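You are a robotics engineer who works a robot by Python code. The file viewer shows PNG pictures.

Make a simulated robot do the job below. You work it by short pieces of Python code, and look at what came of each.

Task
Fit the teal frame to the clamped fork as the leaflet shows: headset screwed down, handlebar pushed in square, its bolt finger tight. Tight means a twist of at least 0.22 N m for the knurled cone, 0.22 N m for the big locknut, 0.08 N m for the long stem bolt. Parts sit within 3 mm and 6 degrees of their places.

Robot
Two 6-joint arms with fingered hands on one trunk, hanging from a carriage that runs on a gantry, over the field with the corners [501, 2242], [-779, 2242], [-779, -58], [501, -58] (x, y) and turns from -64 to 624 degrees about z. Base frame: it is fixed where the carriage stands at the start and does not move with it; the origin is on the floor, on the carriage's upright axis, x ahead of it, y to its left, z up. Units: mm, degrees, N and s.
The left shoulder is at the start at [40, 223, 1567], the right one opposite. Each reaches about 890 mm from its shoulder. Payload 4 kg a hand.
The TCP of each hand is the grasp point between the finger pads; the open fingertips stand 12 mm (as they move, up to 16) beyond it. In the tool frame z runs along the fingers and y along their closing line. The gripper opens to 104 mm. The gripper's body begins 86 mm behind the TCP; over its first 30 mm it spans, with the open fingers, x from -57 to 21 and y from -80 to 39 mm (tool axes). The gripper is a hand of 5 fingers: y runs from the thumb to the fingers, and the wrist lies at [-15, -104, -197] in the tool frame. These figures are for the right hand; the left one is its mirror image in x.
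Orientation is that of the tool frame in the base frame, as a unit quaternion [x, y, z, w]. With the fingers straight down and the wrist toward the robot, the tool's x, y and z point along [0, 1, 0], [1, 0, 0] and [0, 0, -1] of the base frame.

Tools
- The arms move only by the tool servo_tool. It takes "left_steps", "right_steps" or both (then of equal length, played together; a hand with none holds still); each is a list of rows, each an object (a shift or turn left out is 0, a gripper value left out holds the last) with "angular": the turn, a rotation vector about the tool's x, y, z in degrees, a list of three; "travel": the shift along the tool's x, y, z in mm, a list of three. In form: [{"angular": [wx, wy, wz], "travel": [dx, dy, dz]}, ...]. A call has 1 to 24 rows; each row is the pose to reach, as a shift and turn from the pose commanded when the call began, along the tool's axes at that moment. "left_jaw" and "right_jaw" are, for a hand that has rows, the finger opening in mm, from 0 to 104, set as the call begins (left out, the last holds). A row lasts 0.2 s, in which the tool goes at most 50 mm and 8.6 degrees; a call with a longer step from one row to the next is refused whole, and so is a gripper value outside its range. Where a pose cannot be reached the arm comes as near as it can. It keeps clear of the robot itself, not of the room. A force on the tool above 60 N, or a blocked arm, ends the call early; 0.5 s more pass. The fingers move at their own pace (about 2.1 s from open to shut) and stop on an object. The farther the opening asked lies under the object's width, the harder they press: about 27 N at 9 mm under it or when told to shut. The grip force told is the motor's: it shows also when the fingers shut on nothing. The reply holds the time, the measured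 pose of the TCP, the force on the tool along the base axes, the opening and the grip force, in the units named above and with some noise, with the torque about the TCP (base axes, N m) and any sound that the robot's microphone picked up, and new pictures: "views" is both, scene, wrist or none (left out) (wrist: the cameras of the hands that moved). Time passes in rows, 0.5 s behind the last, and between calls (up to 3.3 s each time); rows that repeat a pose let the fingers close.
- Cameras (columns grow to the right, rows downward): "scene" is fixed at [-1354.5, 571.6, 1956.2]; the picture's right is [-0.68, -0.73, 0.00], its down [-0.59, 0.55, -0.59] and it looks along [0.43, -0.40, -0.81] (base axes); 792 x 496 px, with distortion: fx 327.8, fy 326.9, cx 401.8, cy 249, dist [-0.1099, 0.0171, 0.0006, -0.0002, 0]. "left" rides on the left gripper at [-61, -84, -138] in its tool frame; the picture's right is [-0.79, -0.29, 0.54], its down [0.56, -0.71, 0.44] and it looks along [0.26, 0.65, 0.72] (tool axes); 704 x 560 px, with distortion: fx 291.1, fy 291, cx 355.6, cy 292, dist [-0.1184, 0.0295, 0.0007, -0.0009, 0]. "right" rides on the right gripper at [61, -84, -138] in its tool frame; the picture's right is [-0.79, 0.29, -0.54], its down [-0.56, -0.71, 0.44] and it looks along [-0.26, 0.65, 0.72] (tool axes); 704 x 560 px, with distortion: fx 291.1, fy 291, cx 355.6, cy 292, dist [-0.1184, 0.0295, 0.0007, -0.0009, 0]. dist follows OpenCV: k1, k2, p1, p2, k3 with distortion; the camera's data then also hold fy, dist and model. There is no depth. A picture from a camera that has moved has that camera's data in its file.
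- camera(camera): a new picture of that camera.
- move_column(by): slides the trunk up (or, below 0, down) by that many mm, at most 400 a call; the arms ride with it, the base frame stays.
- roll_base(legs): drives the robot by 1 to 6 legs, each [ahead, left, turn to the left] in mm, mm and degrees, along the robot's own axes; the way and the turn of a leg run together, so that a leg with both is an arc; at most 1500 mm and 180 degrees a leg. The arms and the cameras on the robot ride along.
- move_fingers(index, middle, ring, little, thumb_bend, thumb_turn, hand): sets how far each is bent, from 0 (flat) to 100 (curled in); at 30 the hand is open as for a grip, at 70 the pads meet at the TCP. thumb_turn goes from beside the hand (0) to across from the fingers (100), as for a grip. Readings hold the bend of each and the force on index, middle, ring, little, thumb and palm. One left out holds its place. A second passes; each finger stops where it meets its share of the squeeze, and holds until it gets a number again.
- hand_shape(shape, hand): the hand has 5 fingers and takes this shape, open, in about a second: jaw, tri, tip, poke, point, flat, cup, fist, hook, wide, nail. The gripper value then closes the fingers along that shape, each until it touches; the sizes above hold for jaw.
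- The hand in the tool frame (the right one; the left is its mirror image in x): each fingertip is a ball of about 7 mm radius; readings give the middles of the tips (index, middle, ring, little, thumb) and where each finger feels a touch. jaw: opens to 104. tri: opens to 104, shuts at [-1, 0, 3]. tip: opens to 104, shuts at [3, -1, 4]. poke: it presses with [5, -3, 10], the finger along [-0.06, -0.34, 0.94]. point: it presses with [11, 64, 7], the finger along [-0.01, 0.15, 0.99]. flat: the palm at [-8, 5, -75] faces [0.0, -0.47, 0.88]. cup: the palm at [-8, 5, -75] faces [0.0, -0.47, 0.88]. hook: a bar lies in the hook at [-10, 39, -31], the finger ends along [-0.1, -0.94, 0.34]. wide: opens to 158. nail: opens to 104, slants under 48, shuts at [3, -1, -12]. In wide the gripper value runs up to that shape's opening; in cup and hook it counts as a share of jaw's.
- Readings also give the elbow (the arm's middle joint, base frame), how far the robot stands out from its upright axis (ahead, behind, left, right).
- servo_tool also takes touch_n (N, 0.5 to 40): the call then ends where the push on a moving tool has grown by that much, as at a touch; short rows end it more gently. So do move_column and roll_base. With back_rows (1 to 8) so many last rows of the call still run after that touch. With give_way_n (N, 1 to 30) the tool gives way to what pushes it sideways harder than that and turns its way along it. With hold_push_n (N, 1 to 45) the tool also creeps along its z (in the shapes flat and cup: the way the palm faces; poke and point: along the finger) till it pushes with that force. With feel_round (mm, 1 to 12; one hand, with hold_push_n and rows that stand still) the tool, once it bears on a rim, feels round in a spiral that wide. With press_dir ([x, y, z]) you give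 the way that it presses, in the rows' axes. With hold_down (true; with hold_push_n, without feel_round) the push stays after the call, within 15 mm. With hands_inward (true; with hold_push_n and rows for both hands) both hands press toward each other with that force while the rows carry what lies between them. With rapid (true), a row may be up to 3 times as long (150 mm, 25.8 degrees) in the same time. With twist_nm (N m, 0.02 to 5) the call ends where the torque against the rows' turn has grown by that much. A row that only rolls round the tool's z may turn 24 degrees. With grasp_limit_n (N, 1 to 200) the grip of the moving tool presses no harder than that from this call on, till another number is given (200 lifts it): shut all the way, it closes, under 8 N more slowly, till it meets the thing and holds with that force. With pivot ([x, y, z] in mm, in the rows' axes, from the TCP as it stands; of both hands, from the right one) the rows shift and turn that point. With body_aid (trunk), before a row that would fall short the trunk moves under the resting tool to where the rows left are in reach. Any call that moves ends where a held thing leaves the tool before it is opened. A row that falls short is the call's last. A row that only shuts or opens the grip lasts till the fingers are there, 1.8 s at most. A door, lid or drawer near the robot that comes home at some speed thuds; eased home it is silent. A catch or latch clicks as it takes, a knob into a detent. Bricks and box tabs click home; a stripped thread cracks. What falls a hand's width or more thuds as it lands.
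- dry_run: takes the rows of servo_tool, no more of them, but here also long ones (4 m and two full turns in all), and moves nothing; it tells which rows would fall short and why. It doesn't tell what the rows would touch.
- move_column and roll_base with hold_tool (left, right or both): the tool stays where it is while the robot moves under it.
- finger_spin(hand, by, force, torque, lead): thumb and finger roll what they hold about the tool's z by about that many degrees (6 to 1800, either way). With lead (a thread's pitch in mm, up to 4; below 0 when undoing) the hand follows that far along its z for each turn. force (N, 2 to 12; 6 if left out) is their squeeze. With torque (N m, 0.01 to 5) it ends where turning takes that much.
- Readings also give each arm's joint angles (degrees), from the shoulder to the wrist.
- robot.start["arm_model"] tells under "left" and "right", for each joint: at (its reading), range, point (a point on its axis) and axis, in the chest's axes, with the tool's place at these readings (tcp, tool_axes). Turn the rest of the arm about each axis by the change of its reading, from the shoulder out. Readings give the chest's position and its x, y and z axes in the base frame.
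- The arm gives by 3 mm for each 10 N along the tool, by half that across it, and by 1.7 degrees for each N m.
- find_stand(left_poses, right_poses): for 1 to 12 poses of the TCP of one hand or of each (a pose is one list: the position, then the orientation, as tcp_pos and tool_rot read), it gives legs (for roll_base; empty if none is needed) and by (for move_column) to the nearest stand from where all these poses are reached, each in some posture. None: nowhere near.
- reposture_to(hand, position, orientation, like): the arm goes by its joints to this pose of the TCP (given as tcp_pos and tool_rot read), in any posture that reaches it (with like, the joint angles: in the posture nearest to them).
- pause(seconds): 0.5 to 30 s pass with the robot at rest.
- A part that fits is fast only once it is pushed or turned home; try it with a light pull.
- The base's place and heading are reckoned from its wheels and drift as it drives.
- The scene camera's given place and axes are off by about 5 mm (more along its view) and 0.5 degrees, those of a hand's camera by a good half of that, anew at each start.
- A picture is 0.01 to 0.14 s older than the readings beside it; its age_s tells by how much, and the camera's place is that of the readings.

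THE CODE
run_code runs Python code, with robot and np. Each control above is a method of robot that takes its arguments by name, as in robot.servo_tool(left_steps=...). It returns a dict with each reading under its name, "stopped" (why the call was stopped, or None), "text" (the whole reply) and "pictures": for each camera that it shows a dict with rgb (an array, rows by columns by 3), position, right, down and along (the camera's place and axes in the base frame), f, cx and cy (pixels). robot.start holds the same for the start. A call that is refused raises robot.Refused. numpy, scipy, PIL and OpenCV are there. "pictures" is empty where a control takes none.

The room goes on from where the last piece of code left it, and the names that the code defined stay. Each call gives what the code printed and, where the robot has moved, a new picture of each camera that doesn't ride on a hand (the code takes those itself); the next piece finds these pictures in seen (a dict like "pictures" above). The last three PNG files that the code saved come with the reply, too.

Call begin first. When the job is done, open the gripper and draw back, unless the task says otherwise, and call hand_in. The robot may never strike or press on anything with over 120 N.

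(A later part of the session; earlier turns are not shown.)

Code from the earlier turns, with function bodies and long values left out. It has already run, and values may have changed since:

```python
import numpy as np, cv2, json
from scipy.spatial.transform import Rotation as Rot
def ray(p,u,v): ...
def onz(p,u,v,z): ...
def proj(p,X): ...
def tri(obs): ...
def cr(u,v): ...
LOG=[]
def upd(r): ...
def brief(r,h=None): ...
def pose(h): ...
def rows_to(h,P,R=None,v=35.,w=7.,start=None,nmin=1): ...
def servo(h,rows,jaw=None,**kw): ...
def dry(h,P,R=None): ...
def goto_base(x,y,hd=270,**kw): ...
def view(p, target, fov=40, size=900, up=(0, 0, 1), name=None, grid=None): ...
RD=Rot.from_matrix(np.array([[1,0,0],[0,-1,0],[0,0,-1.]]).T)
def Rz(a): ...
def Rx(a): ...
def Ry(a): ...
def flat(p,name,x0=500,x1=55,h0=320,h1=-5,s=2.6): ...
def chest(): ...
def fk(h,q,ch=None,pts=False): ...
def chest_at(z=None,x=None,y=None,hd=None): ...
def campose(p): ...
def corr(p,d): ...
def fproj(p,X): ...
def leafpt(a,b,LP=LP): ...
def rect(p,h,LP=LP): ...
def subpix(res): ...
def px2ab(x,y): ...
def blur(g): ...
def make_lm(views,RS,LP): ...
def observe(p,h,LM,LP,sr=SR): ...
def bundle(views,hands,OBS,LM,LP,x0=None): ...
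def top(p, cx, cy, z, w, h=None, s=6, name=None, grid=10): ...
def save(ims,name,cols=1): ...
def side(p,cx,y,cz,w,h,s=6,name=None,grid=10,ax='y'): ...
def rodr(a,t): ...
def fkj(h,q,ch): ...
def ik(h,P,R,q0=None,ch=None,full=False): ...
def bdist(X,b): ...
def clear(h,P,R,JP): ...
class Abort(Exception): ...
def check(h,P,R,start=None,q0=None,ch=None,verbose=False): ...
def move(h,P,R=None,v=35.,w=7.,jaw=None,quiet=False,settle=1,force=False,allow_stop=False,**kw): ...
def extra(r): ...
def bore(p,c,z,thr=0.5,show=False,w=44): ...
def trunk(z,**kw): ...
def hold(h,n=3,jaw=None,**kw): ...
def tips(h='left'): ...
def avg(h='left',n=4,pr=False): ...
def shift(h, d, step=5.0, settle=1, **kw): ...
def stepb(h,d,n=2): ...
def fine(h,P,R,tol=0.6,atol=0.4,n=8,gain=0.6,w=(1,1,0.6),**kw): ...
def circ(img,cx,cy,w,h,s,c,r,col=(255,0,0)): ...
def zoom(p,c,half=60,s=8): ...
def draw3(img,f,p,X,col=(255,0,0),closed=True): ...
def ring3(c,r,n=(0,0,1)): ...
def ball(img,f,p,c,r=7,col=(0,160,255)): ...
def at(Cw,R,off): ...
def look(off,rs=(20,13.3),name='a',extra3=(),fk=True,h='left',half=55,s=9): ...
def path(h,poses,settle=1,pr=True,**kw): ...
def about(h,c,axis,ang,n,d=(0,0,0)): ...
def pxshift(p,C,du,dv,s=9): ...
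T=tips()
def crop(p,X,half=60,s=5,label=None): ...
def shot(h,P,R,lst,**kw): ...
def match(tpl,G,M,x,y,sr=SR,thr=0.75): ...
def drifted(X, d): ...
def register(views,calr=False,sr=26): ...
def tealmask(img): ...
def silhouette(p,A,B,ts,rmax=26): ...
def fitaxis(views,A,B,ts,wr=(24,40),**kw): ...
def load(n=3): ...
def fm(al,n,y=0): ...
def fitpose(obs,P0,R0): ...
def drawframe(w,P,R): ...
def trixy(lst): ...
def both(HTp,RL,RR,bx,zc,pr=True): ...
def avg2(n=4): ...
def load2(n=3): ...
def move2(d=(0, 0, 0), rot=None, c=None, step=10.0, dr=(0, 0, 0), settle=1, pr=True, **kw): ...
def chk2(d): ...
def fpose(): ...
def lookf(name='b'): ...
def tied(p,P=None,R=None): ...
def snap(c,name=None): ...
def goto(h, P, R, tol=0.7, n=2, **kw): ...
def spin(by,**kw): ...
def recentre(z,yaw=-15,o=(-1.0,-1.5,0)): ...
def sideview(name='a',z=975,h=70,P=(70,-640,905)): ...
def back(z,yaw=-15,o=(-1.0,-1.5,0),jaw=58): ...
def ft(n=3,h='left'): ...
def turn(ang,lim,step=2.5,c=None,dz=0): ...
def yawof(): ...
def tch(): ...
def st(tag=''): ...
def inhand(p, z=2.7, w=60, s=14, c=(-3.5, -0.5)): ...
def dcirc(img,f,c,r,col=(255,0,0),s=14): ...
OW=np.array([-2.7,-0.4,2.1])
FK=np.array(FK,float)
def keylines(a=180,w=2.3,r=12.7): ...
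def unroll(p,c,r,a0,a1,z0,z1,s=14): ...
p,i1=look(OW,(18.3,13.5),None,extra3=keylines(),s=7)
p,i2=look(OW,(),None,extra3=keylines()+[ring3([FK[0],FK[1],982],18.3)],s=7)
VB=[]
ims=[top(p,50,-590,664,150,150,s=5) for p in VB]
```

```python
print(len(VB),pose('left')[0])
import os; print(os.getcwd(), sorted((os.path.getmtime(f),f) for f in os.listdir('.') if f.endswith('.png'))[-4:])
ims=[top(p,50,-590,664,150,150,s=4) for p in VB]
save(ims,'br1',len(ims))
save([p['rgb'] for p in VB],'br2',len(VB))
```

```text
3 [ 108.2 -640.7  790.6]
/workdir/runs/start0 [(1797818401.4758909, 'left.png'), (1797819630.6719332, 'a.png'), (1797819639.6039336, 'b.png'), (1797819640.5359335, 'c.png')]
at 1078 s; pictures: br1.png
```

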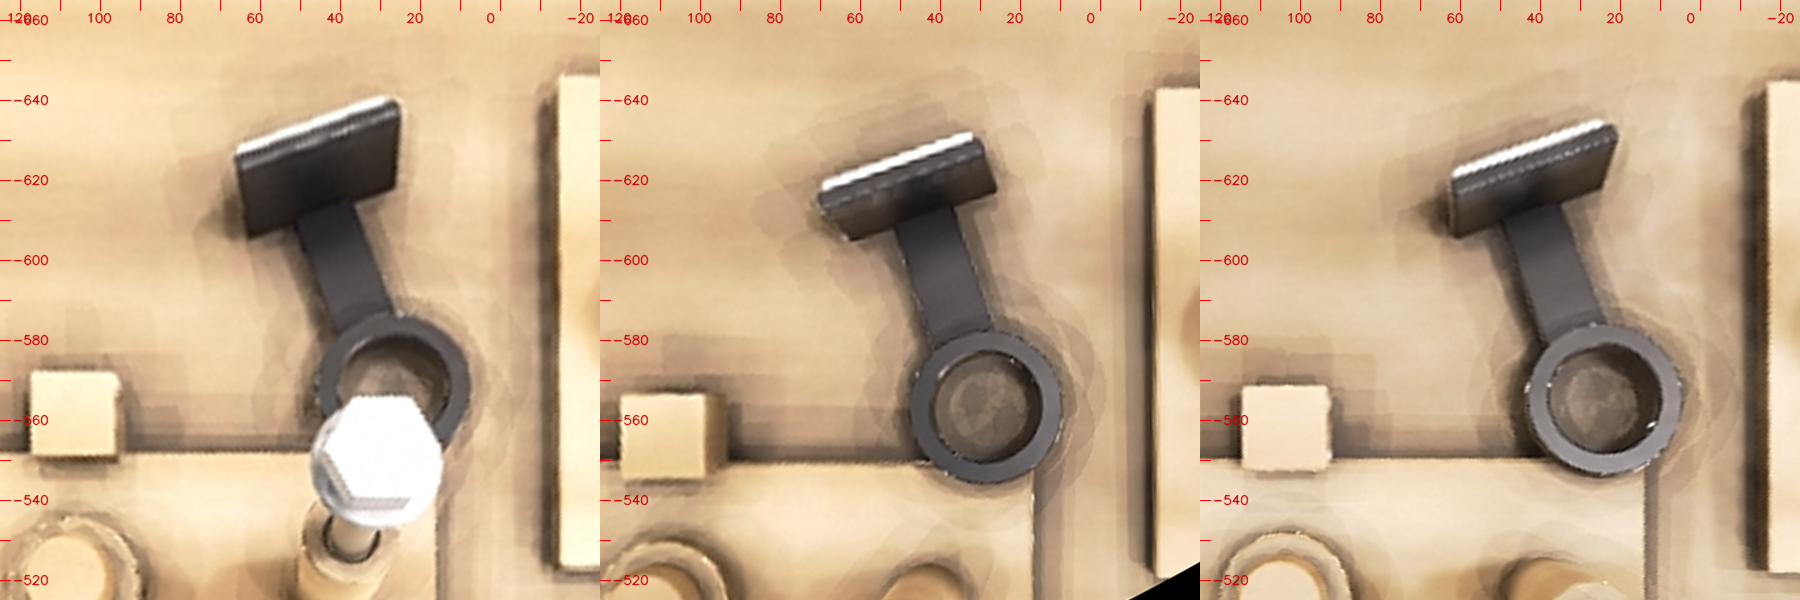

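```python
shot('left',[190,-600,760],Rz(-45)*RD,VB)
shot('left',[150,-570,740],Rz(-30)*RD,VB)
print(len(VB))
ims=[view(p,[38,-595,675],fov=36,size=600)['rgb'] for p in VB]
save(ims,'br1',3)
```

```text
5
at 1081 s; pictures: scene, br1.png
```

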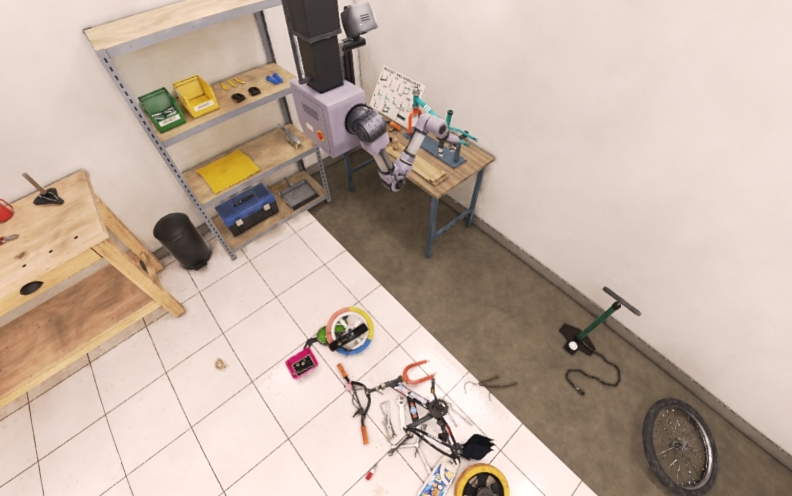

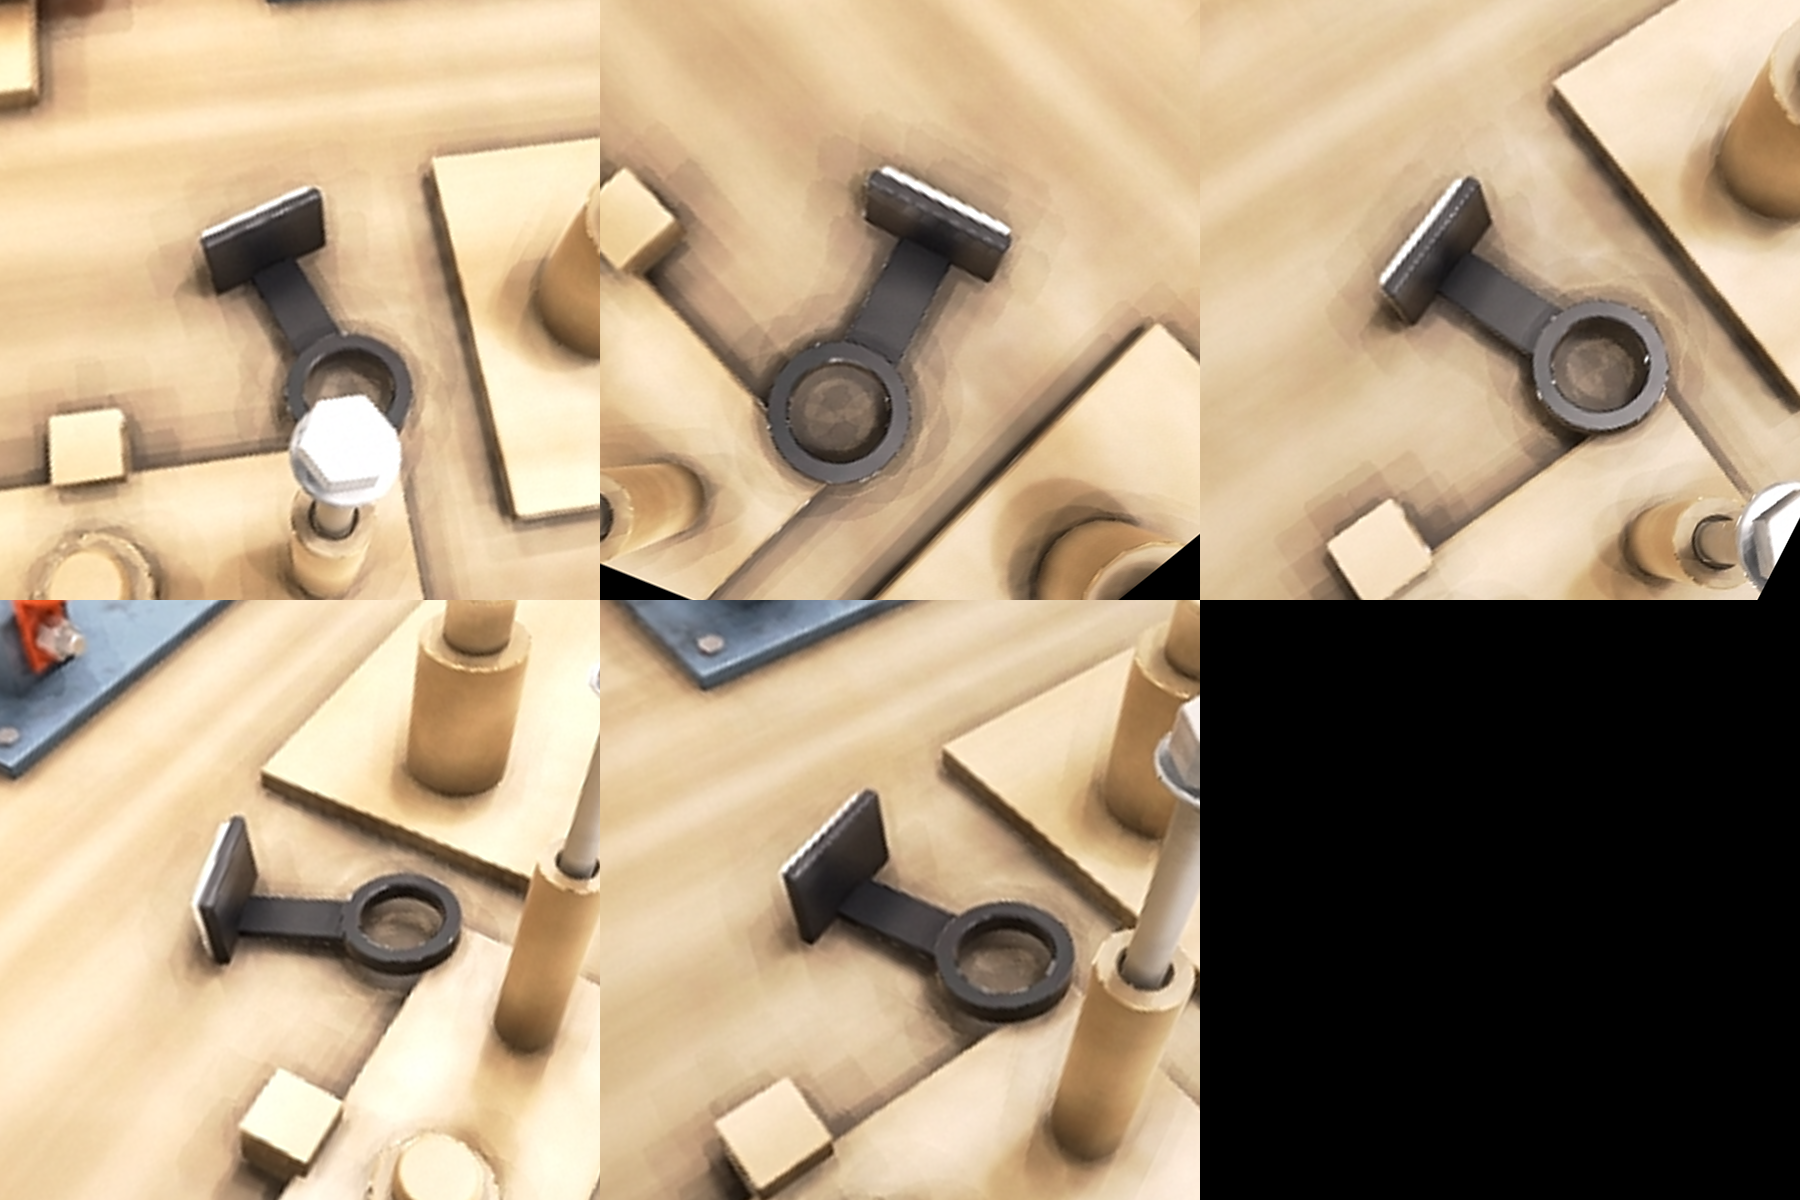

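```python
Q=[view(p,[38,-595,675],fov=36,size=600) for p in VB]
pts={'ring':[(349,389),(239,413),(402,366),(403,317),(406,351)],
 'tL':[(203,240),(268,182),(185,291),(210,309),(186,283)],'tR':[(320,192),(407,245),(277,181),(242,218),(275,193)],
 'bL':[(218,293),(266,218),(213,323),(227,363),(212,342)],'bR':[(326,246),(390,280),(291,221),(257,270),(288,255)]}
K={}
for k,v in pts.items():
    K[k],e=tri([(q,*uv) for q,uv in zip(Q,v)]); print(k,K[k],e)
w=(K['tL']-K['tR']+K['bL']-K['bR'])/2; u=(K['tL']+K['tR']-K['bL']-K['bR'])/2; b=(K['bL']+K['bR'])/2
print(w,np.linalg.norm(w),u,np.linalg.norm(u),b,b-K['ring'],np.linalg.norm(b-K['ring']))
```

```text
ring [  27.1 -563.7  675.7] [0.9, 0.5, 1.0, 1.1, 0.8]
tL [  64.1 -610.3  687.9] [2.0, 1.7, 1.5, 0.8, 1.0]
tR [  27.1 -622.6  688.5] [1.0, 0.8, 1.3, 0.7, 1.0]
bL [  62.  -605.9  662.8] [0.8, 0.7, 1.3, 0.9, 0.9]
bR [  25.6 -618.1  664.3] [0.7, 0.4, 0.9, 0.9, 0.5]
[36.7 12.2 -1.1] 38.68008977432589 [ 1.8 -4.5 24.6] 25.076810999023355 [  43.8 -612.   663.6] [ 16.7 -48.3 -12.2] 52.49864954967649
at 1081 s; pictures: none, as the robot has not moved
```

```python
ims=[side(VB[3],-45,-590,750,120,200,s=4,grid=10), side(VB[4],-45,-590,750,120,200,s=4,grid=10)]
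save([VB[3]['rgb'],VB[0]['rgb']],'a',2)
save(ims,'b',2)
```

```text
at 1081 s; pictures: a.png, b.png
```

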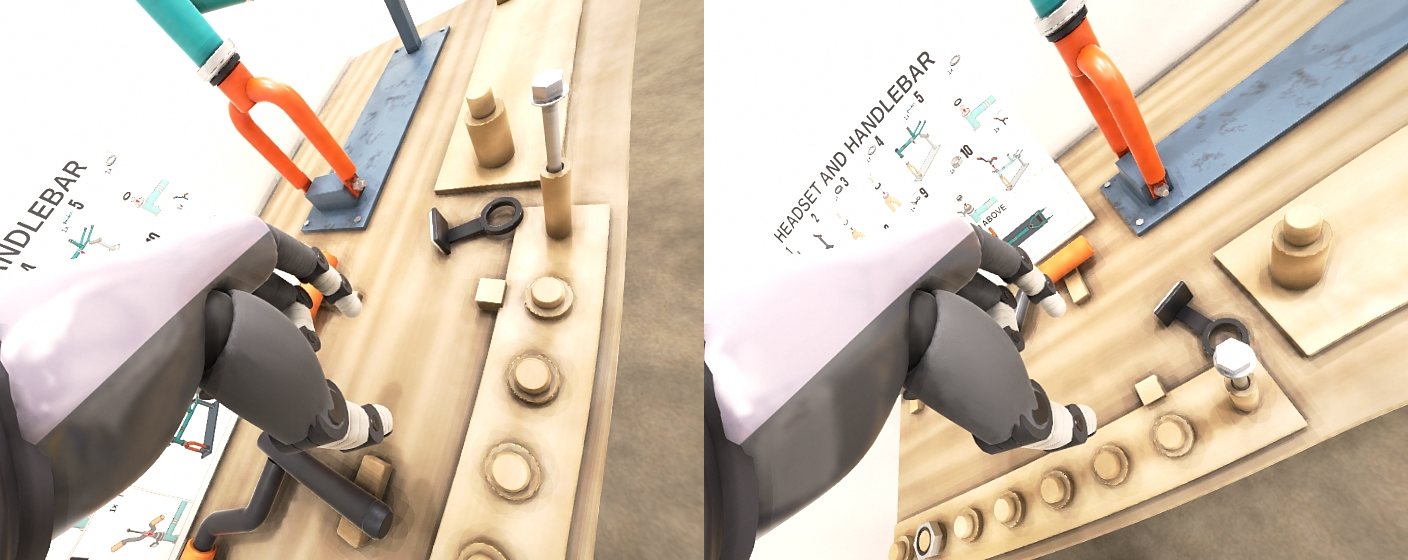

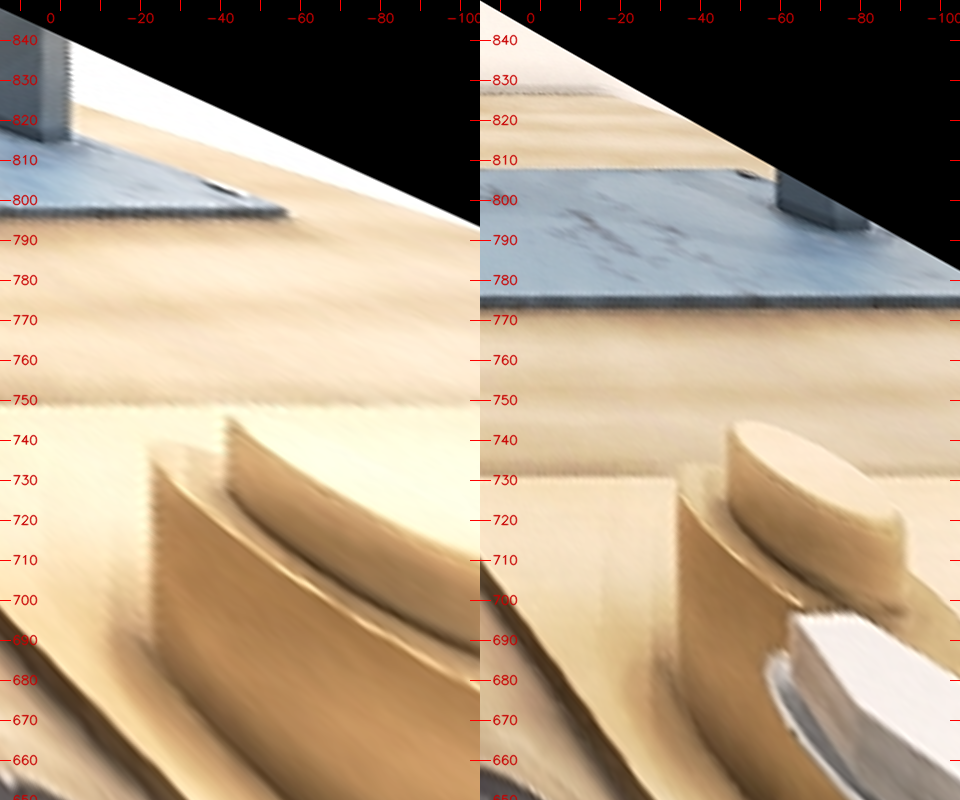

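```python
wv=w/np.linalg.norm(w); wv[2]=0; wv/=np.linalg.norm(wv)
uv_=u-wv*(u@wv); uv_/=np.linalg.norm(uv_); av=np.cross(wv,uv_); 
if av[1]>0: av=-av
print(wv,uv_.round(3).tolist(),av.round(3).tolist(),np.degrees(np.arccos(uv_[2])))
RP=Rot.from_matrix(np.column_stack([np.cross(av,-uv_),av,-uv_]))
Pp=b+av*2.3+uv_*18.5-RP.apply([1,0,0])
print(Pp)
check('left',Pp+uv_*60,RP,verbose=True); check('left',Pp,RP,start=(Pp+uv_*60,RP),verbose=True)
R90=Rz(90)*RD
for bx in (-237,-280,-320,-360):
    for zc in (1231,1330):
        ch=chest_at(zc,bx,-56,-90)
        q,e,JP=ik('left',FK+[55,0,20],R90,None,ch,True); print(bx,zc,q.round(0),round(e,1),clear('left',FK+[55,0,20],R90,JP))
```

```text
[0.9 0.3 0. ] [0.061, -0.182, 0.981] [0.31, -0.931, -0.192] 11.049882806893555
[  44.7 -617.8  681.3]
check left [  48.3 -628.7  740.2] err 0.0 q [ 22.  -1.   0.  78.  -9. -75.  19.] minq2 -1 clear 108 fork
check left [  44.7 -617.8  681.3] err 0.0 q [ 20.  -1.   0.  70. -10. -65.  21.] minq2 -1 clear 112 fork
-237 1231 [ 91.  -9.   0.   3. -36. -85. 104.] 12.3 (np.float64(111.0), 'wall')
-237 1330 [ 83.  -9.   0.   3. -38. -77. 109.] 18.7 (np.float64(111.0), 'wall')
-280 1231 [ 92.  -5.   0.   3. -37. -83. 101.] 10.9 (np.float64(111.0), 'wall')
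-280 1330 [ 73.  -5.   0.   9. -39. -83. 100.] 19.8 (np.float64(111.0), 'wall')
-320 1231 [ 91.  -2.   0.   3. -37. -81.  98.] 11.3 (np.float64(111.0), 'wall')
-320 1330 [ 72.  -2.   0.  10. -38. -81.  97.] 18.3 (np.float64(111.0), 'wall')
-360 1231 [ 81.   2.   0.  10. -37. -87.  89.] 14.0 (np.float64(111.0), 'wall')
-360 1330 [ 84.   2.   0.   3. -39. -69. 102.] 19.9 (np.float64(111.0), 'wall')
at 1081 s; pictures: none, as the robot has not moved
```

```python
def lean(R,t): return R*Rot.from_rotvec([0,np.radians(t),0])
for t in (-15,-20,-25,-30):
    Rl=lean(R90,t); print('t',t,Rl.apply([0,0,1]))
    for bx in (-237,-280,-320):
        ch=chest_at(1231,bx,-56,-90)
        for dz in (0,60):
            q,e,JP=ik('left',FK+[55,0,dz],Rl,None,ch,True); print('  ',bx,dz,q.round(0),round(e,1),clear('left',FK+[55,0,dz],Rl,JP))
    check('left',Pp,lean(RP,t),verbose=True)
```

```text
t -15 [-0.  -0.3 -1. ]
   -237 0 [ 64. -10.   0.  38. -43. -93.  97.] 0.0 (np.float64(92.82599380119595), 'fork')
   -237 60 [ 69. -10.   0.  39. -43. -98.  94.] 0.0 (np.float64(148.79555282051467), 'wall')
   -280 0 [ 64.  -6.   0.  40. -41. -92.  94.] 0.0 (np.float64(92.82577652445053), 'fork')
   -280 60 [ 69.  -6.   0.  41. -41. -96.  91.] 0.0 (np.float64(148.79555282051467), 'wall')
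   -320 0 [ 64.  -2.   0.  40. -38. -90.  92.] 0.0 (np.float64(92.82571511124169), 'fork')
   -320 60 [ 69.  -2.   0.  41. -38. -95.  88.] 0.0 (np.float64(148.79555282051467), 'wall')
check left [  44.7 -617.8  681.3] err 0.0 q [ 17.   5.   0.  75.   9. -63.  22.] minq2 5 clear 124 table
t -20 [-0.  -0.3 -0.9]
   -237 0 [ 60. -10.   0.  46. -45. -91.  98.] 0.0 (np.float64(88.66691458000048), 'fork')
   -237 60 [ 65. -10.   0.  47. -44. -96.  94.] 0.0 (np.float64(148.2900613634744), 'fork')
   -280 0 [ 59.  -6.   0.  48. -42. -90.  95.] 0.0 (np.float64(88.66652493192939), 'fork')
   -280 60 [ 65.  -6.   0.  48. -41. -95.  91.] 0.0 (np.float64(148.29010219554243), 'fork')
   -320 0 [ 59.  -2.   0.  48. -39. -89.  93.] 0.0 (np.float64(88.66641050525322), 'fork')
   -320 60 [ 65.  -2.   0.  49. -39. -93.  89.] 0.0 (np.float64(148.29010824730767), 'fork')
check left [  44.7 -617.8  681.3] err 0.0 q [ 16.   7.   0.  75.  15. -61.  23.] minq2 7 clear 119 table
t -25 [-0.  -0.4 -0.9]
   -237 0 [ 56. -11.   0.  52. -46. -89.  99.] 0.0 (np.float64(84.57135736653538), 'fork')
   -237 60 [ 61. -11.   0.  53. -46. -94.  95.] 0.0 (np.float64(143.4960064158573), 'fork')
   -280 0 [ 55.  -6.   0.  54. -42. -88.  96.] 0.0 (np.float64(84.57099511185041), 'fork')
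   -280 60 [ 61.  -6.   0.  55. -42. -93.  92.] 0.0 (np.float64(143.49589288351464), 'fork')
   -320 0 [ 56.  -2.   0.  54. -39. -86.  94.] 0.0 (np.float64(84.57084594553803), 'fork')
   -320 60 [ 61.  -2.   0.  55. -39. -92.  90.] 0.0 (np.float64(143.49585500538214), 'fork')
check left [  44.7 -617.8  681.3] err 0.0 q [ 15.   9.   0.  76.  22. -59.  23.] minq2 9 clear 113 table
t -30 [-0.  -0.5 -0.9]
   -237 0 [ 52. -11.   0.  57. -47. -86. 101.] 0.0 (np.float64(80.57840005285513), 'fork')
   -237 60 [ 58. -11.   0.  59. -47. -91.  96.] 0.0 (np.float64(138.41869250232963), 'fork')
   -280 0 [ 52.  -7.   0.  59. -43. -85.  98.] 0.0 (np.float64(80.57793932151085), 'fork')
   -280 60 [ 57.  -7.   0.  60. -43. -90.  94.] 0.0 (np.float64(138.41849082033966), 'fork')
   -320 0 [ 52.  -2.   0.  59. -39. -84.  96.] 0.0 (np.float64(80.57776056452172), 'fork')
   -320 60 [ 57.  -2.   0.  61. -39. -89.  92.] 0.0 (np.float64(138.41842145046084), 'fork')
check left [  44.7 -617.8  681.3] err 0.0 q [ 14.  11.   0.  76.  28. -57.  23.] minq2 11 clear 106 table
at 1081 s; pictures: none, as the robot has not moved
```

```python
move('left',[170,-590,880],Rz(10)*RD,quiet=True)
goto_base(-310,-56,-90)
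r=upd(robot.hand_shape(shape='tri',hand='left'))
r=hold('left',8,jaw=30,grasp_limit_n=10); st()
RPl=lean(RP,-15); Pp=b+av*2.3+uv_*19-RPl.apply([1,0,0])
move('left',Pp+uv_*70,RPl,v=20,quiet=True,settle=2)
VB2=[snap('left')]
def brk(C,Rb):
    # C: ring top centre; Rb: columns arm, left, up
    L=lambda *a:C+Rb.apply(np.array(a,float))
    n=Rb.apply([0,0,1])
    return [ring3(C,18.5,n),ring3(C,13.5,n),L([52.4,19.4,-3],[52.4,19.4,22],[52.4,-19.4,22],[52.4,-19.4,-3])]
Rb0=Rot.from_matrix(np.column_stack([av,np.cross(uv_,av),uv_]))
def over(p,Xs,c,half=70,s=7,col=(255,0,0)):
    img,f=zoom(p,fproj(p,c)[0],half,s)
    for X in Xs: draw3(img,f,p,X,col)
    return img
save([over(VB2[0],brk(K['ring'],Rb0),[38,-595,675],60,8)],'a'); save([VB2[0]['rgb']],'b')
```

```text
base [-310.4, -59.4, -90.0] None [-310.8, -57.3, 1230.0]
 [96.8, -592.9, 878.9] gap 28.5 [0.1, 0.0, 0.0, 0.0, 0.0, 0.1] F [0.3, 0.0, -0.5] [[-6.8, 21.9, 4.7], [0.2, -23.4, 3.0]] []
at 1091 s; pictures: scene, a.png, b.png
```

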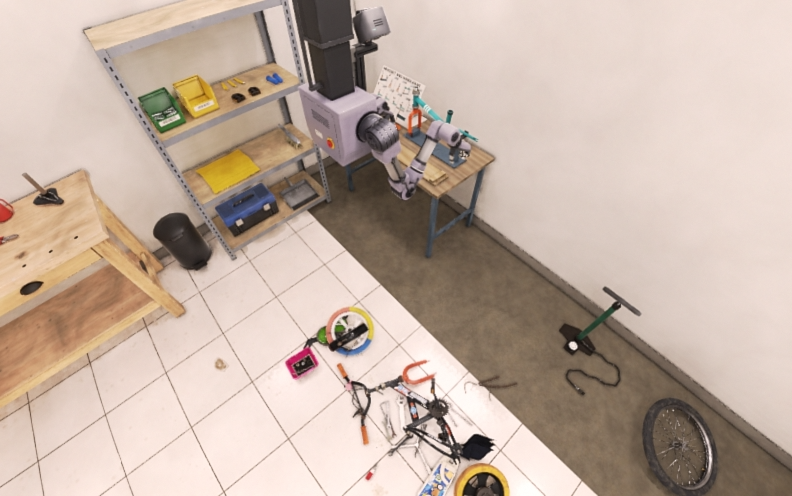

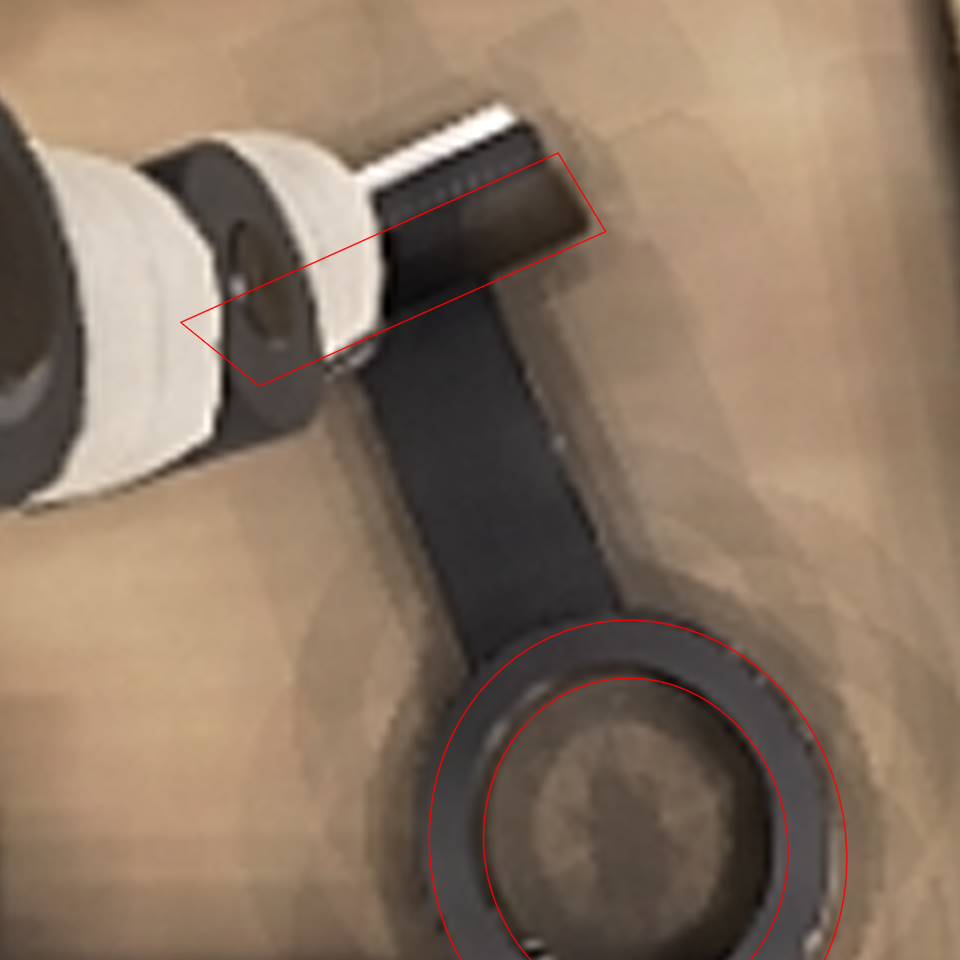

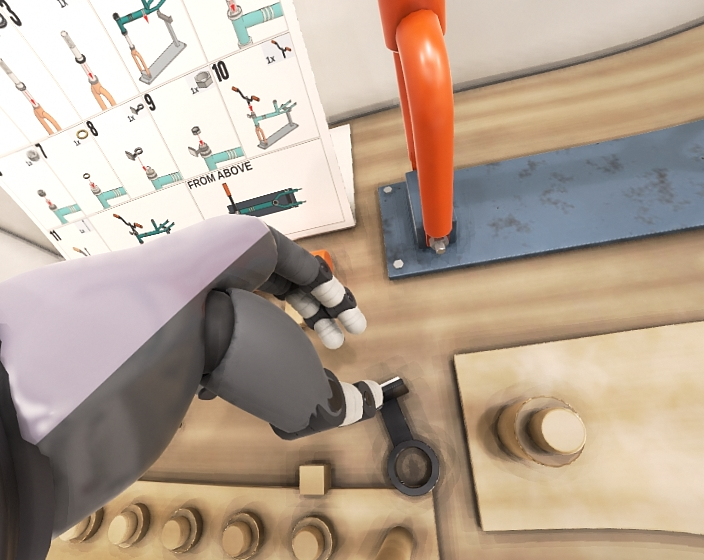

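```python
D=np.array([0.8,-1.2,0]); Pp=b+D+av*2.7+uv_*19.5-RPl.apply([1,0,0])
move('left',Pp+uv_*25,RPl,v=12,quiet=True,touch_n=4)
move('left',Pp,RPl,v=4,quiet=True,touch_n=3)
st(); p=snap('left'); print(tips('left')); 
T=tips('left'); print((Rb0.inv().apply(T-K['ring']-D)).round(1))
save([over(p,brk(K['ring']+D,Rb0),[38,-595,675],90,5)],'a')
```

```text
left at [  45.9 -620.4  684.8] err 2.5mm 0.2deg F=[-0.5, 0.5, 1.1] gap=28.2 stop=stopped in row 8 (left hand): the force on the tool changed by as much as was asked; the commanded pose now lies on the row's line, as far along as the tool got ["stopped in row 8 (left hand): the force on the tool changed by as much as was asked; the commanded pose now lies on the row's line, as far along as the tool got"]
Traceback (most recent call last):
  File "code141", line 3, in <module>
    move('left',Pp,RPl,v=4,quiet=True,touch_n=3)
    ~~~~^^^^^^^^^^^^^^^^^^^^^^^^^^^^^^^^^^^^^^^^
  File "code24", line 57, in move
    if not allow_stop and (r['stopped'] or e>10 or ea>4): raise Abort('move did not finish')
                                                          ^^^^^^^^^^^^^^^^^^^^^^^^^^^^^^^^^^
Abort: move did not finish
at 1096 s; pictures: scene
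```

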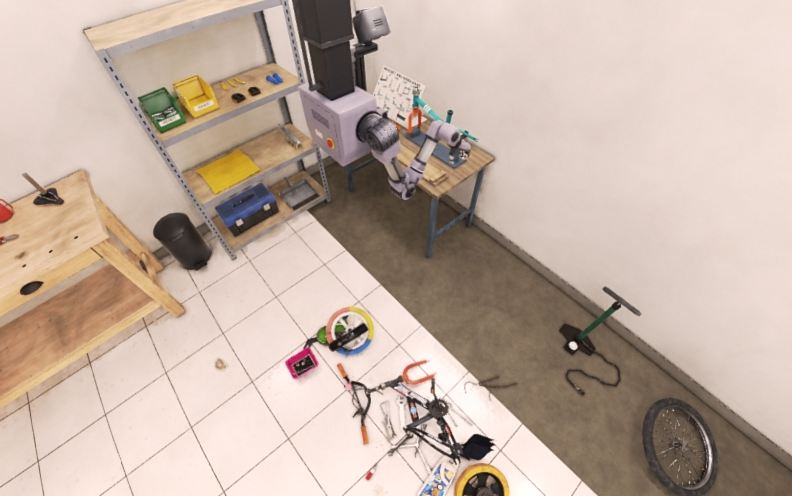

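```python
avg('left',2); st(); p=snap('left'); 
T=tips('left'); print((Rb0.inv().apply(T-K['ring']-D)).round(1))
save([over(p,brk(K['ring']+D,Rb0),[38,-595,675],90,5)],'a')
```

```text
[  46.  -620.4  685.3] gap 28.2 [0.0, 3.2, 0.1, 0.1, 0.0, 0.1] F [-0.6  0.1  3.7] [[-6.8, 21.9, 4.7], [0.2, -23.4, 3.0]] ['left_touch: [-, [13.5, 25.2, 10.4], -, -, -]']
[[77.1 -7.7 17.3]
 [76.9  8.6 13.7]
 [48.  39.2 66.1]
 [45.  56.6 69.9]
 [31.8 -0.6 17.2]]
at 1097 s; pictures: scene, a.png
```

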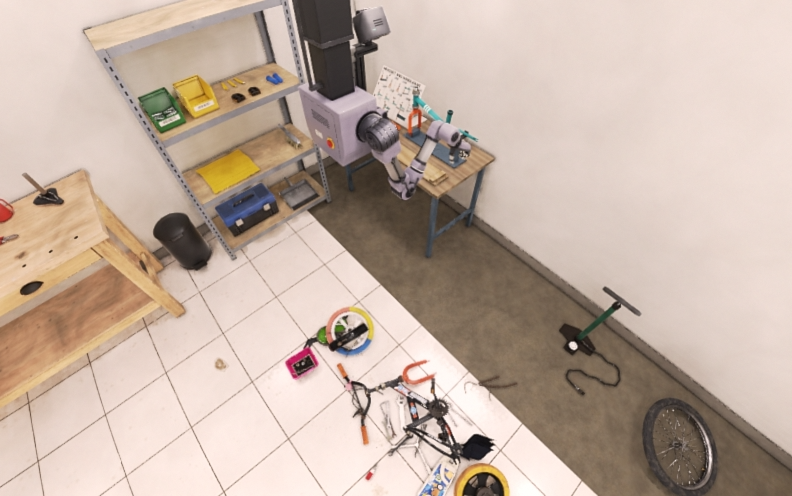

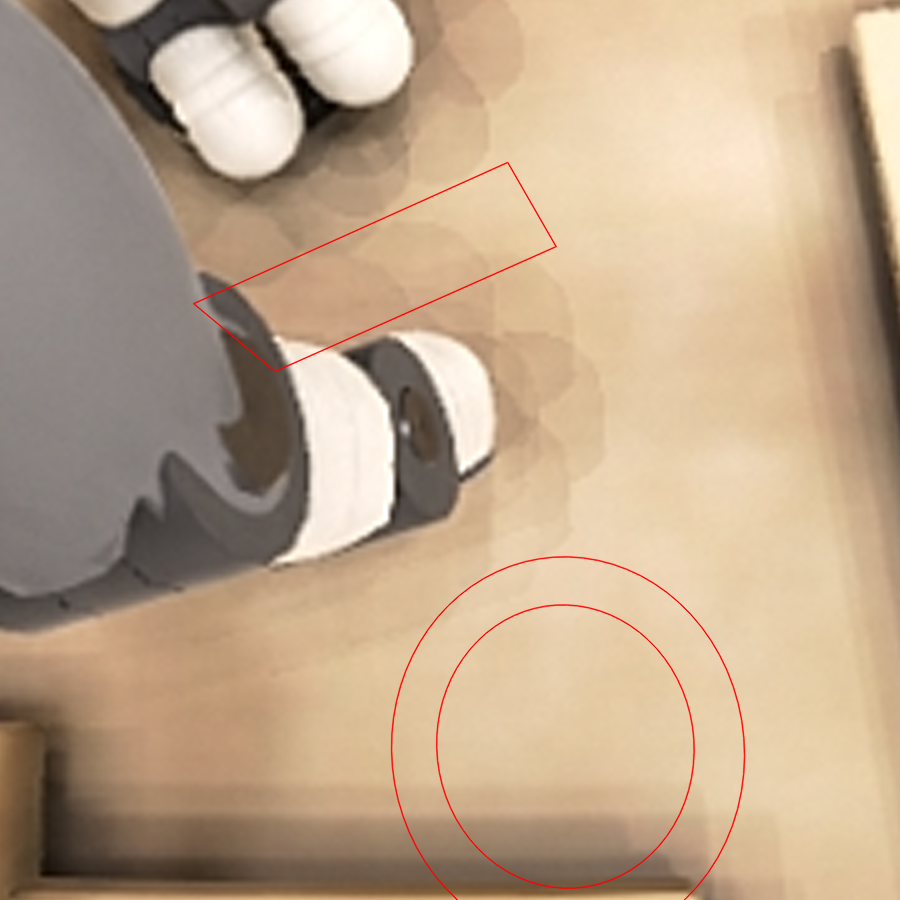

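```python
save([p['rgb']],'a')
for L in LOG[-4:]:
    t=L['text'] if isinstance(L,dict) else L
    print('\n'.join(l for l in t.split('\n') if not any(k in l for k in ['right_','chest','stands','trunk','joint','elbow','bend','shape']))); print()
```

```text
clock: 1093.5
left_tcp_pos: [47.9, -624.5, 707.7]
left_tool_rot: [0.972, 0.17, -0.145, -0.075]
left_ft_force: [-0.2, 0.9, -0.5]
left_wrist_torque: [-0.01, 0.02, -0.01]
left_finger_gap: 28.5
left_gripper_force: 0.2
left_finger forces: [0.0, 0.1, 0.0, 0.0, 0.1, 0.0]
left_fingertips: [[-6.8, 21.9, 4.7], [10.2, 21.8, 3.5], [25.8, -7.2, -54.6], [41.7, -10.2, -62.8], [0.2, -23.4, 3.0]]
robot x, y, heading: [-310.7, -59.4, -90.0]
stops so far: 1

clock: 1096.0
left_tcp_pos: [45.9, -620.4, 684.8]
left_tool_rot: [0.972, 0.171, -0.145, -0.074]
left_ft_force: [-0.5, 0.5, 1.1]
left_wrist_torque: [-0.03, -0.04, 0.0]
left_finger_gap: 28.2
left_gripper_force: 0.0
left_finger forces: [0.1, 2.2, 0.0, 0.1, 0.0, 0.1]
left_fingertips: [[-6.8, 21.9, 4.7], [9.6, 21.2, 3.8], [25.8, -7.2, -54.6], [41.7, -10.2, -62.8], [0.2, -23.4, 3.0]]
left_touch: [-, [14.0, 24.3, 8.8], -, -, -]
robot x, y, heading: [-310.7, -59.4, -90.0]
stops so far: 1
stopped in row 8 (left hand): the force on the tool changed by as much as was asked; the commanded pose now lies on the row's line, as far along as the tool got

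clock: 1096.5
left_tcp_pos: [46.1, -620.5, 685.3]
left_tool_rot: [0.972, 0.171, -0.145, -0.074]
left_ft_force: [-1.1, 0.1, 4.2]
left_mean force: [-0.18, 0.27, 2.77]
left_wrist_torque: [-0.02, -0.04, -0.01]
left_finger_gap: 27.5
left_gripper_force: 0.0
left_finger forces: [0.1, 3.1, 0.0, 0.0, 0.0, 0.1]
left_fingertips: [[-6.8, 21.9, 4.7], [9.6, 21.0, 4.1], [25.8, -7.2, -54.6], [41.7, -10.2, -62.8], [0.2, -23.4, 3.0]]
left_touch: [-, [14.2, 24.0, 10.3], -, -, -]
robot x, y, heading: [-310.7, -59.4, -90.0]
stops so far: 1

clock: 1097.0
left_tcp_pos: [45.8, -620.2, 685.3]
left_tool_rot: [0.972, 0.171, -0.145, -0.074]
left_ft_force: [0.0, 0.1, 3.2]
left_mean force: [-0.24, 1.13, 3.29]
left_wrist_torque: [-0.05, -0.06, 0.0]
left_finger_gap: 28.2
left_gripper_force: 0.0
left_finger forces: [0.0, 3.2, 0.1, 0.1, 0.0, 0.1]
left_fingertips: [[-6.8, 21.9, 4.7], [10.2, 22.5, 3.7], [25.8, -7.2, -54.6], [41.7, -10.2, -62.8], [0.2, -23.4, 3.0]]
left_touch: [-, [13.5, 25.2, 10.4], -, -, -]
robot x, y, heading: [-310.7, -59.4, -90.0]
stops so far: 1
at 1097 s; pictures: a.png
```

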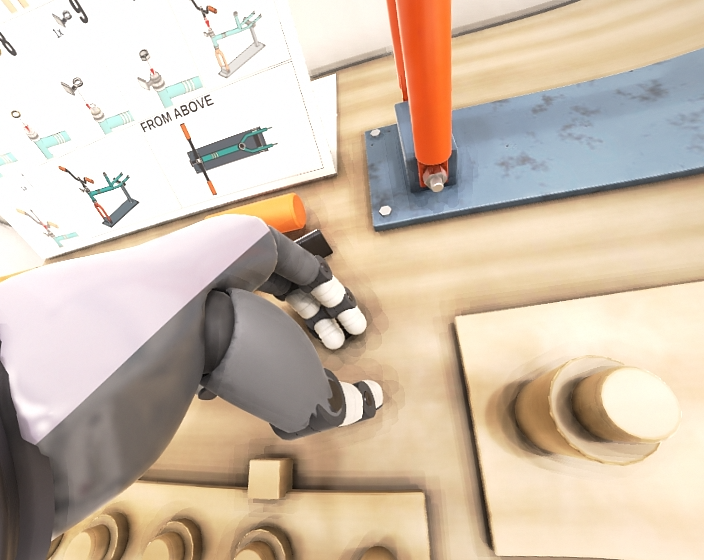

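```python
r=shift('left',[0,0,12],step=2); st()
r=shift('left',[0,0,60],step=10); 
VB=[snap('left')]
shot('left',[130,-640,790],Rz(10)*RD,VB)
shot('left',[130,-690,790],Rz(40)*RD,VB)
shot('left',[160,-680,770],Rz(-25)*RD,VB)
save([top(p,60,-670,664,160,160,s=4) for p in VB],'a',2)
save([VB[1]['rgb'],VB[3]['rgb']],'b',2)
```

```text
left [45.8, -619.5, 695.5] F=[0.0, -0.1, 0.0] T=[0.0, 0.0, -0.03] gap=28.9 ff=[0.0, 0.0, 0.0, 0.0, 0.1, 0.1] stop=None []
 [45.8, -619.5, 695.5] gap 28.9 [0.0, 0.0, 0.0, 0.0, 0.1, 0.1] F [0.0, -0.1, 0.0] [[-6.8, 21.9, 4.7], [0.2, -23.4, 3.0]] []
left [45.4, -619.6, 754.6] F=[-1.0, -0.5, 0.5] T=[0.01, -0.04, -0.04] gap=28.9 ff=[0.0, 0.0, 0.0, 0.1, 0.1, 0.1] stop=None []
at 1106 s; pictures: scene, a.png, b.png
```

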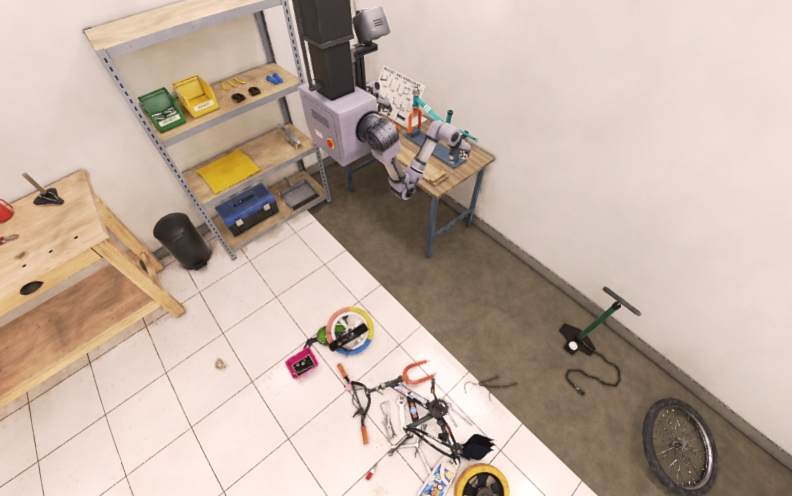

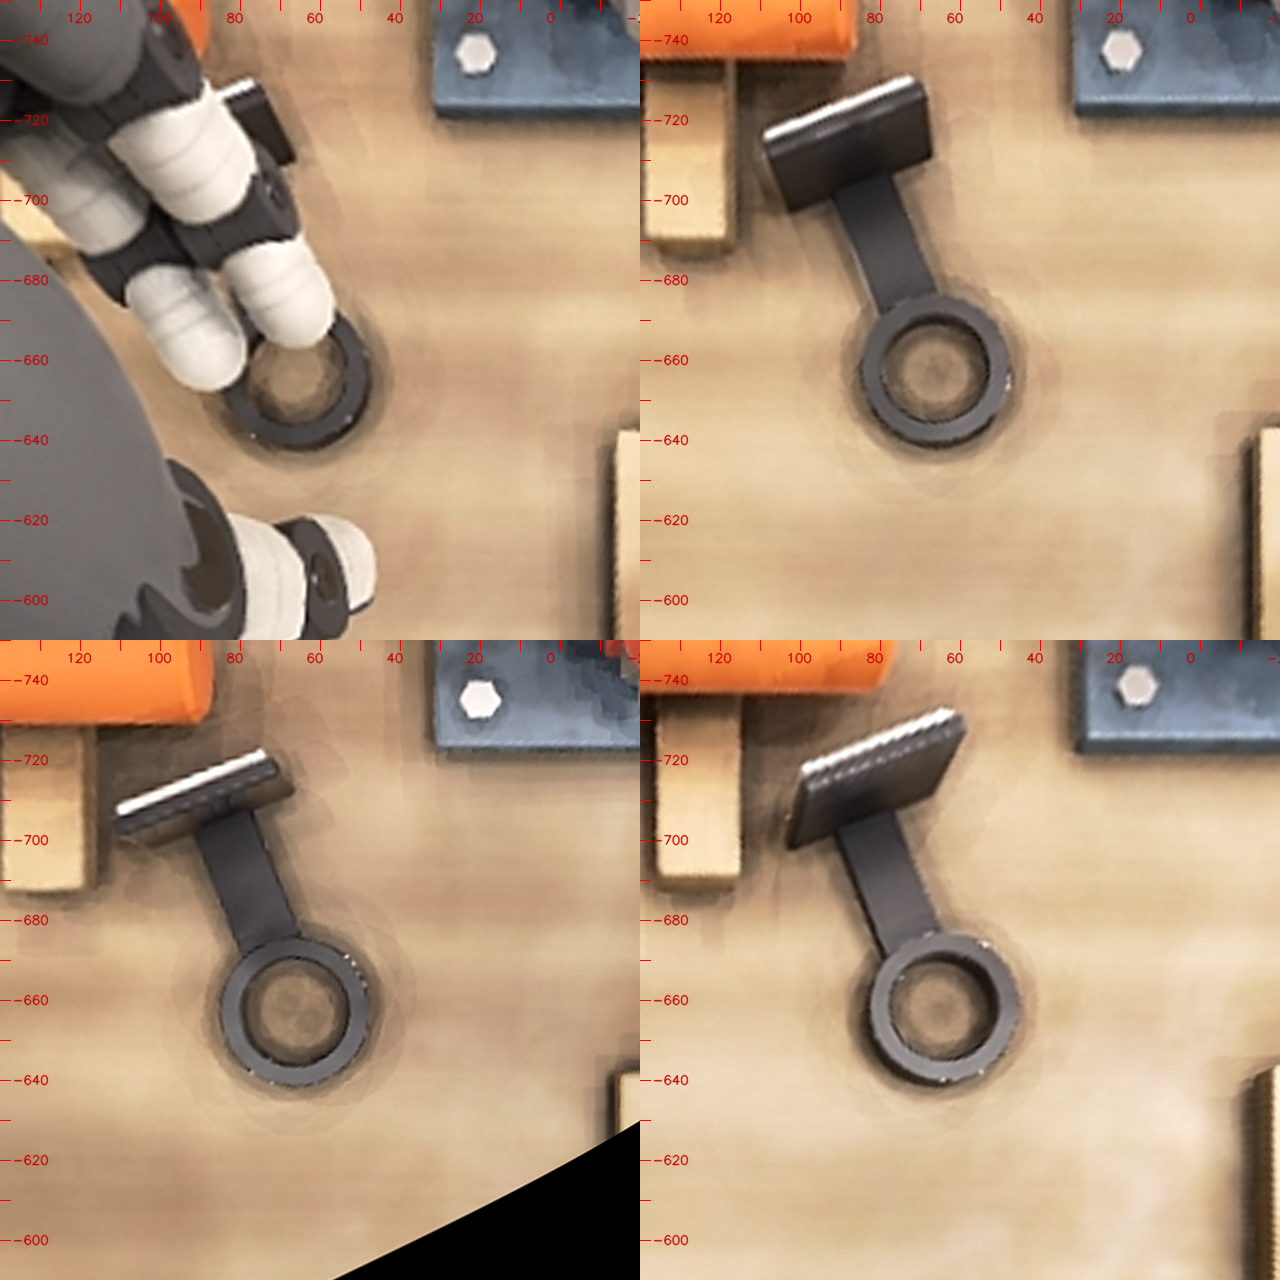

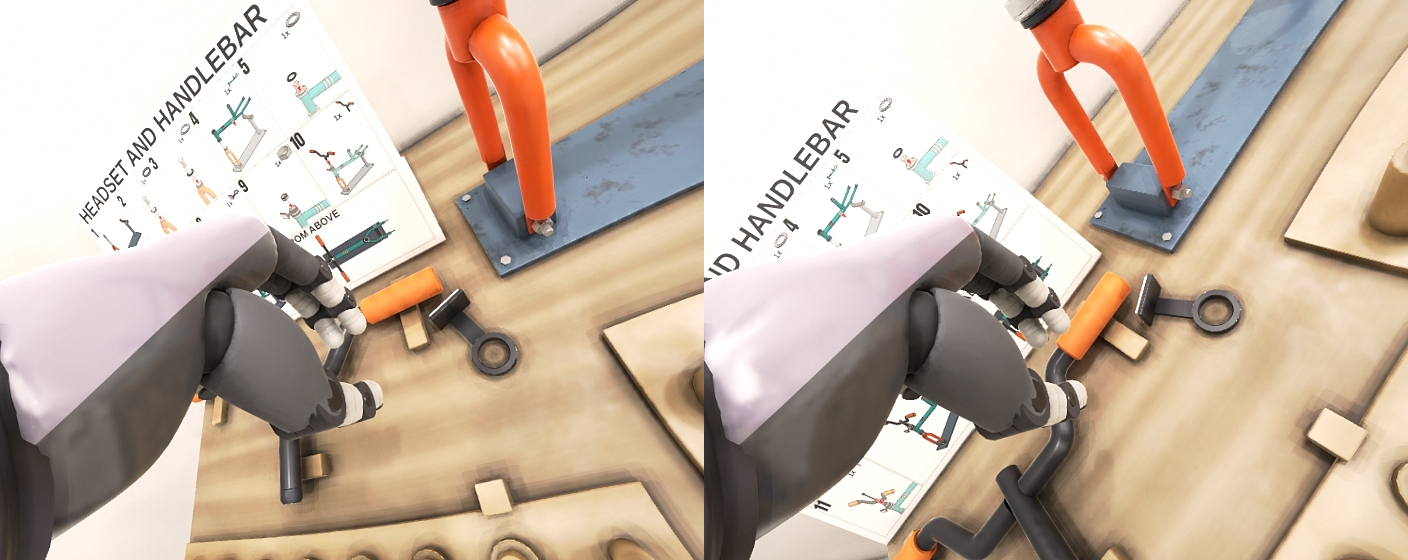

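```python
Q=[view(p,[85,-700,675],fov=44,size=800) for p in VB[1:]]
save([q['rgb'] for q in Q],'a',2)
```

```text
at 1106 s; pictures: a.png
```

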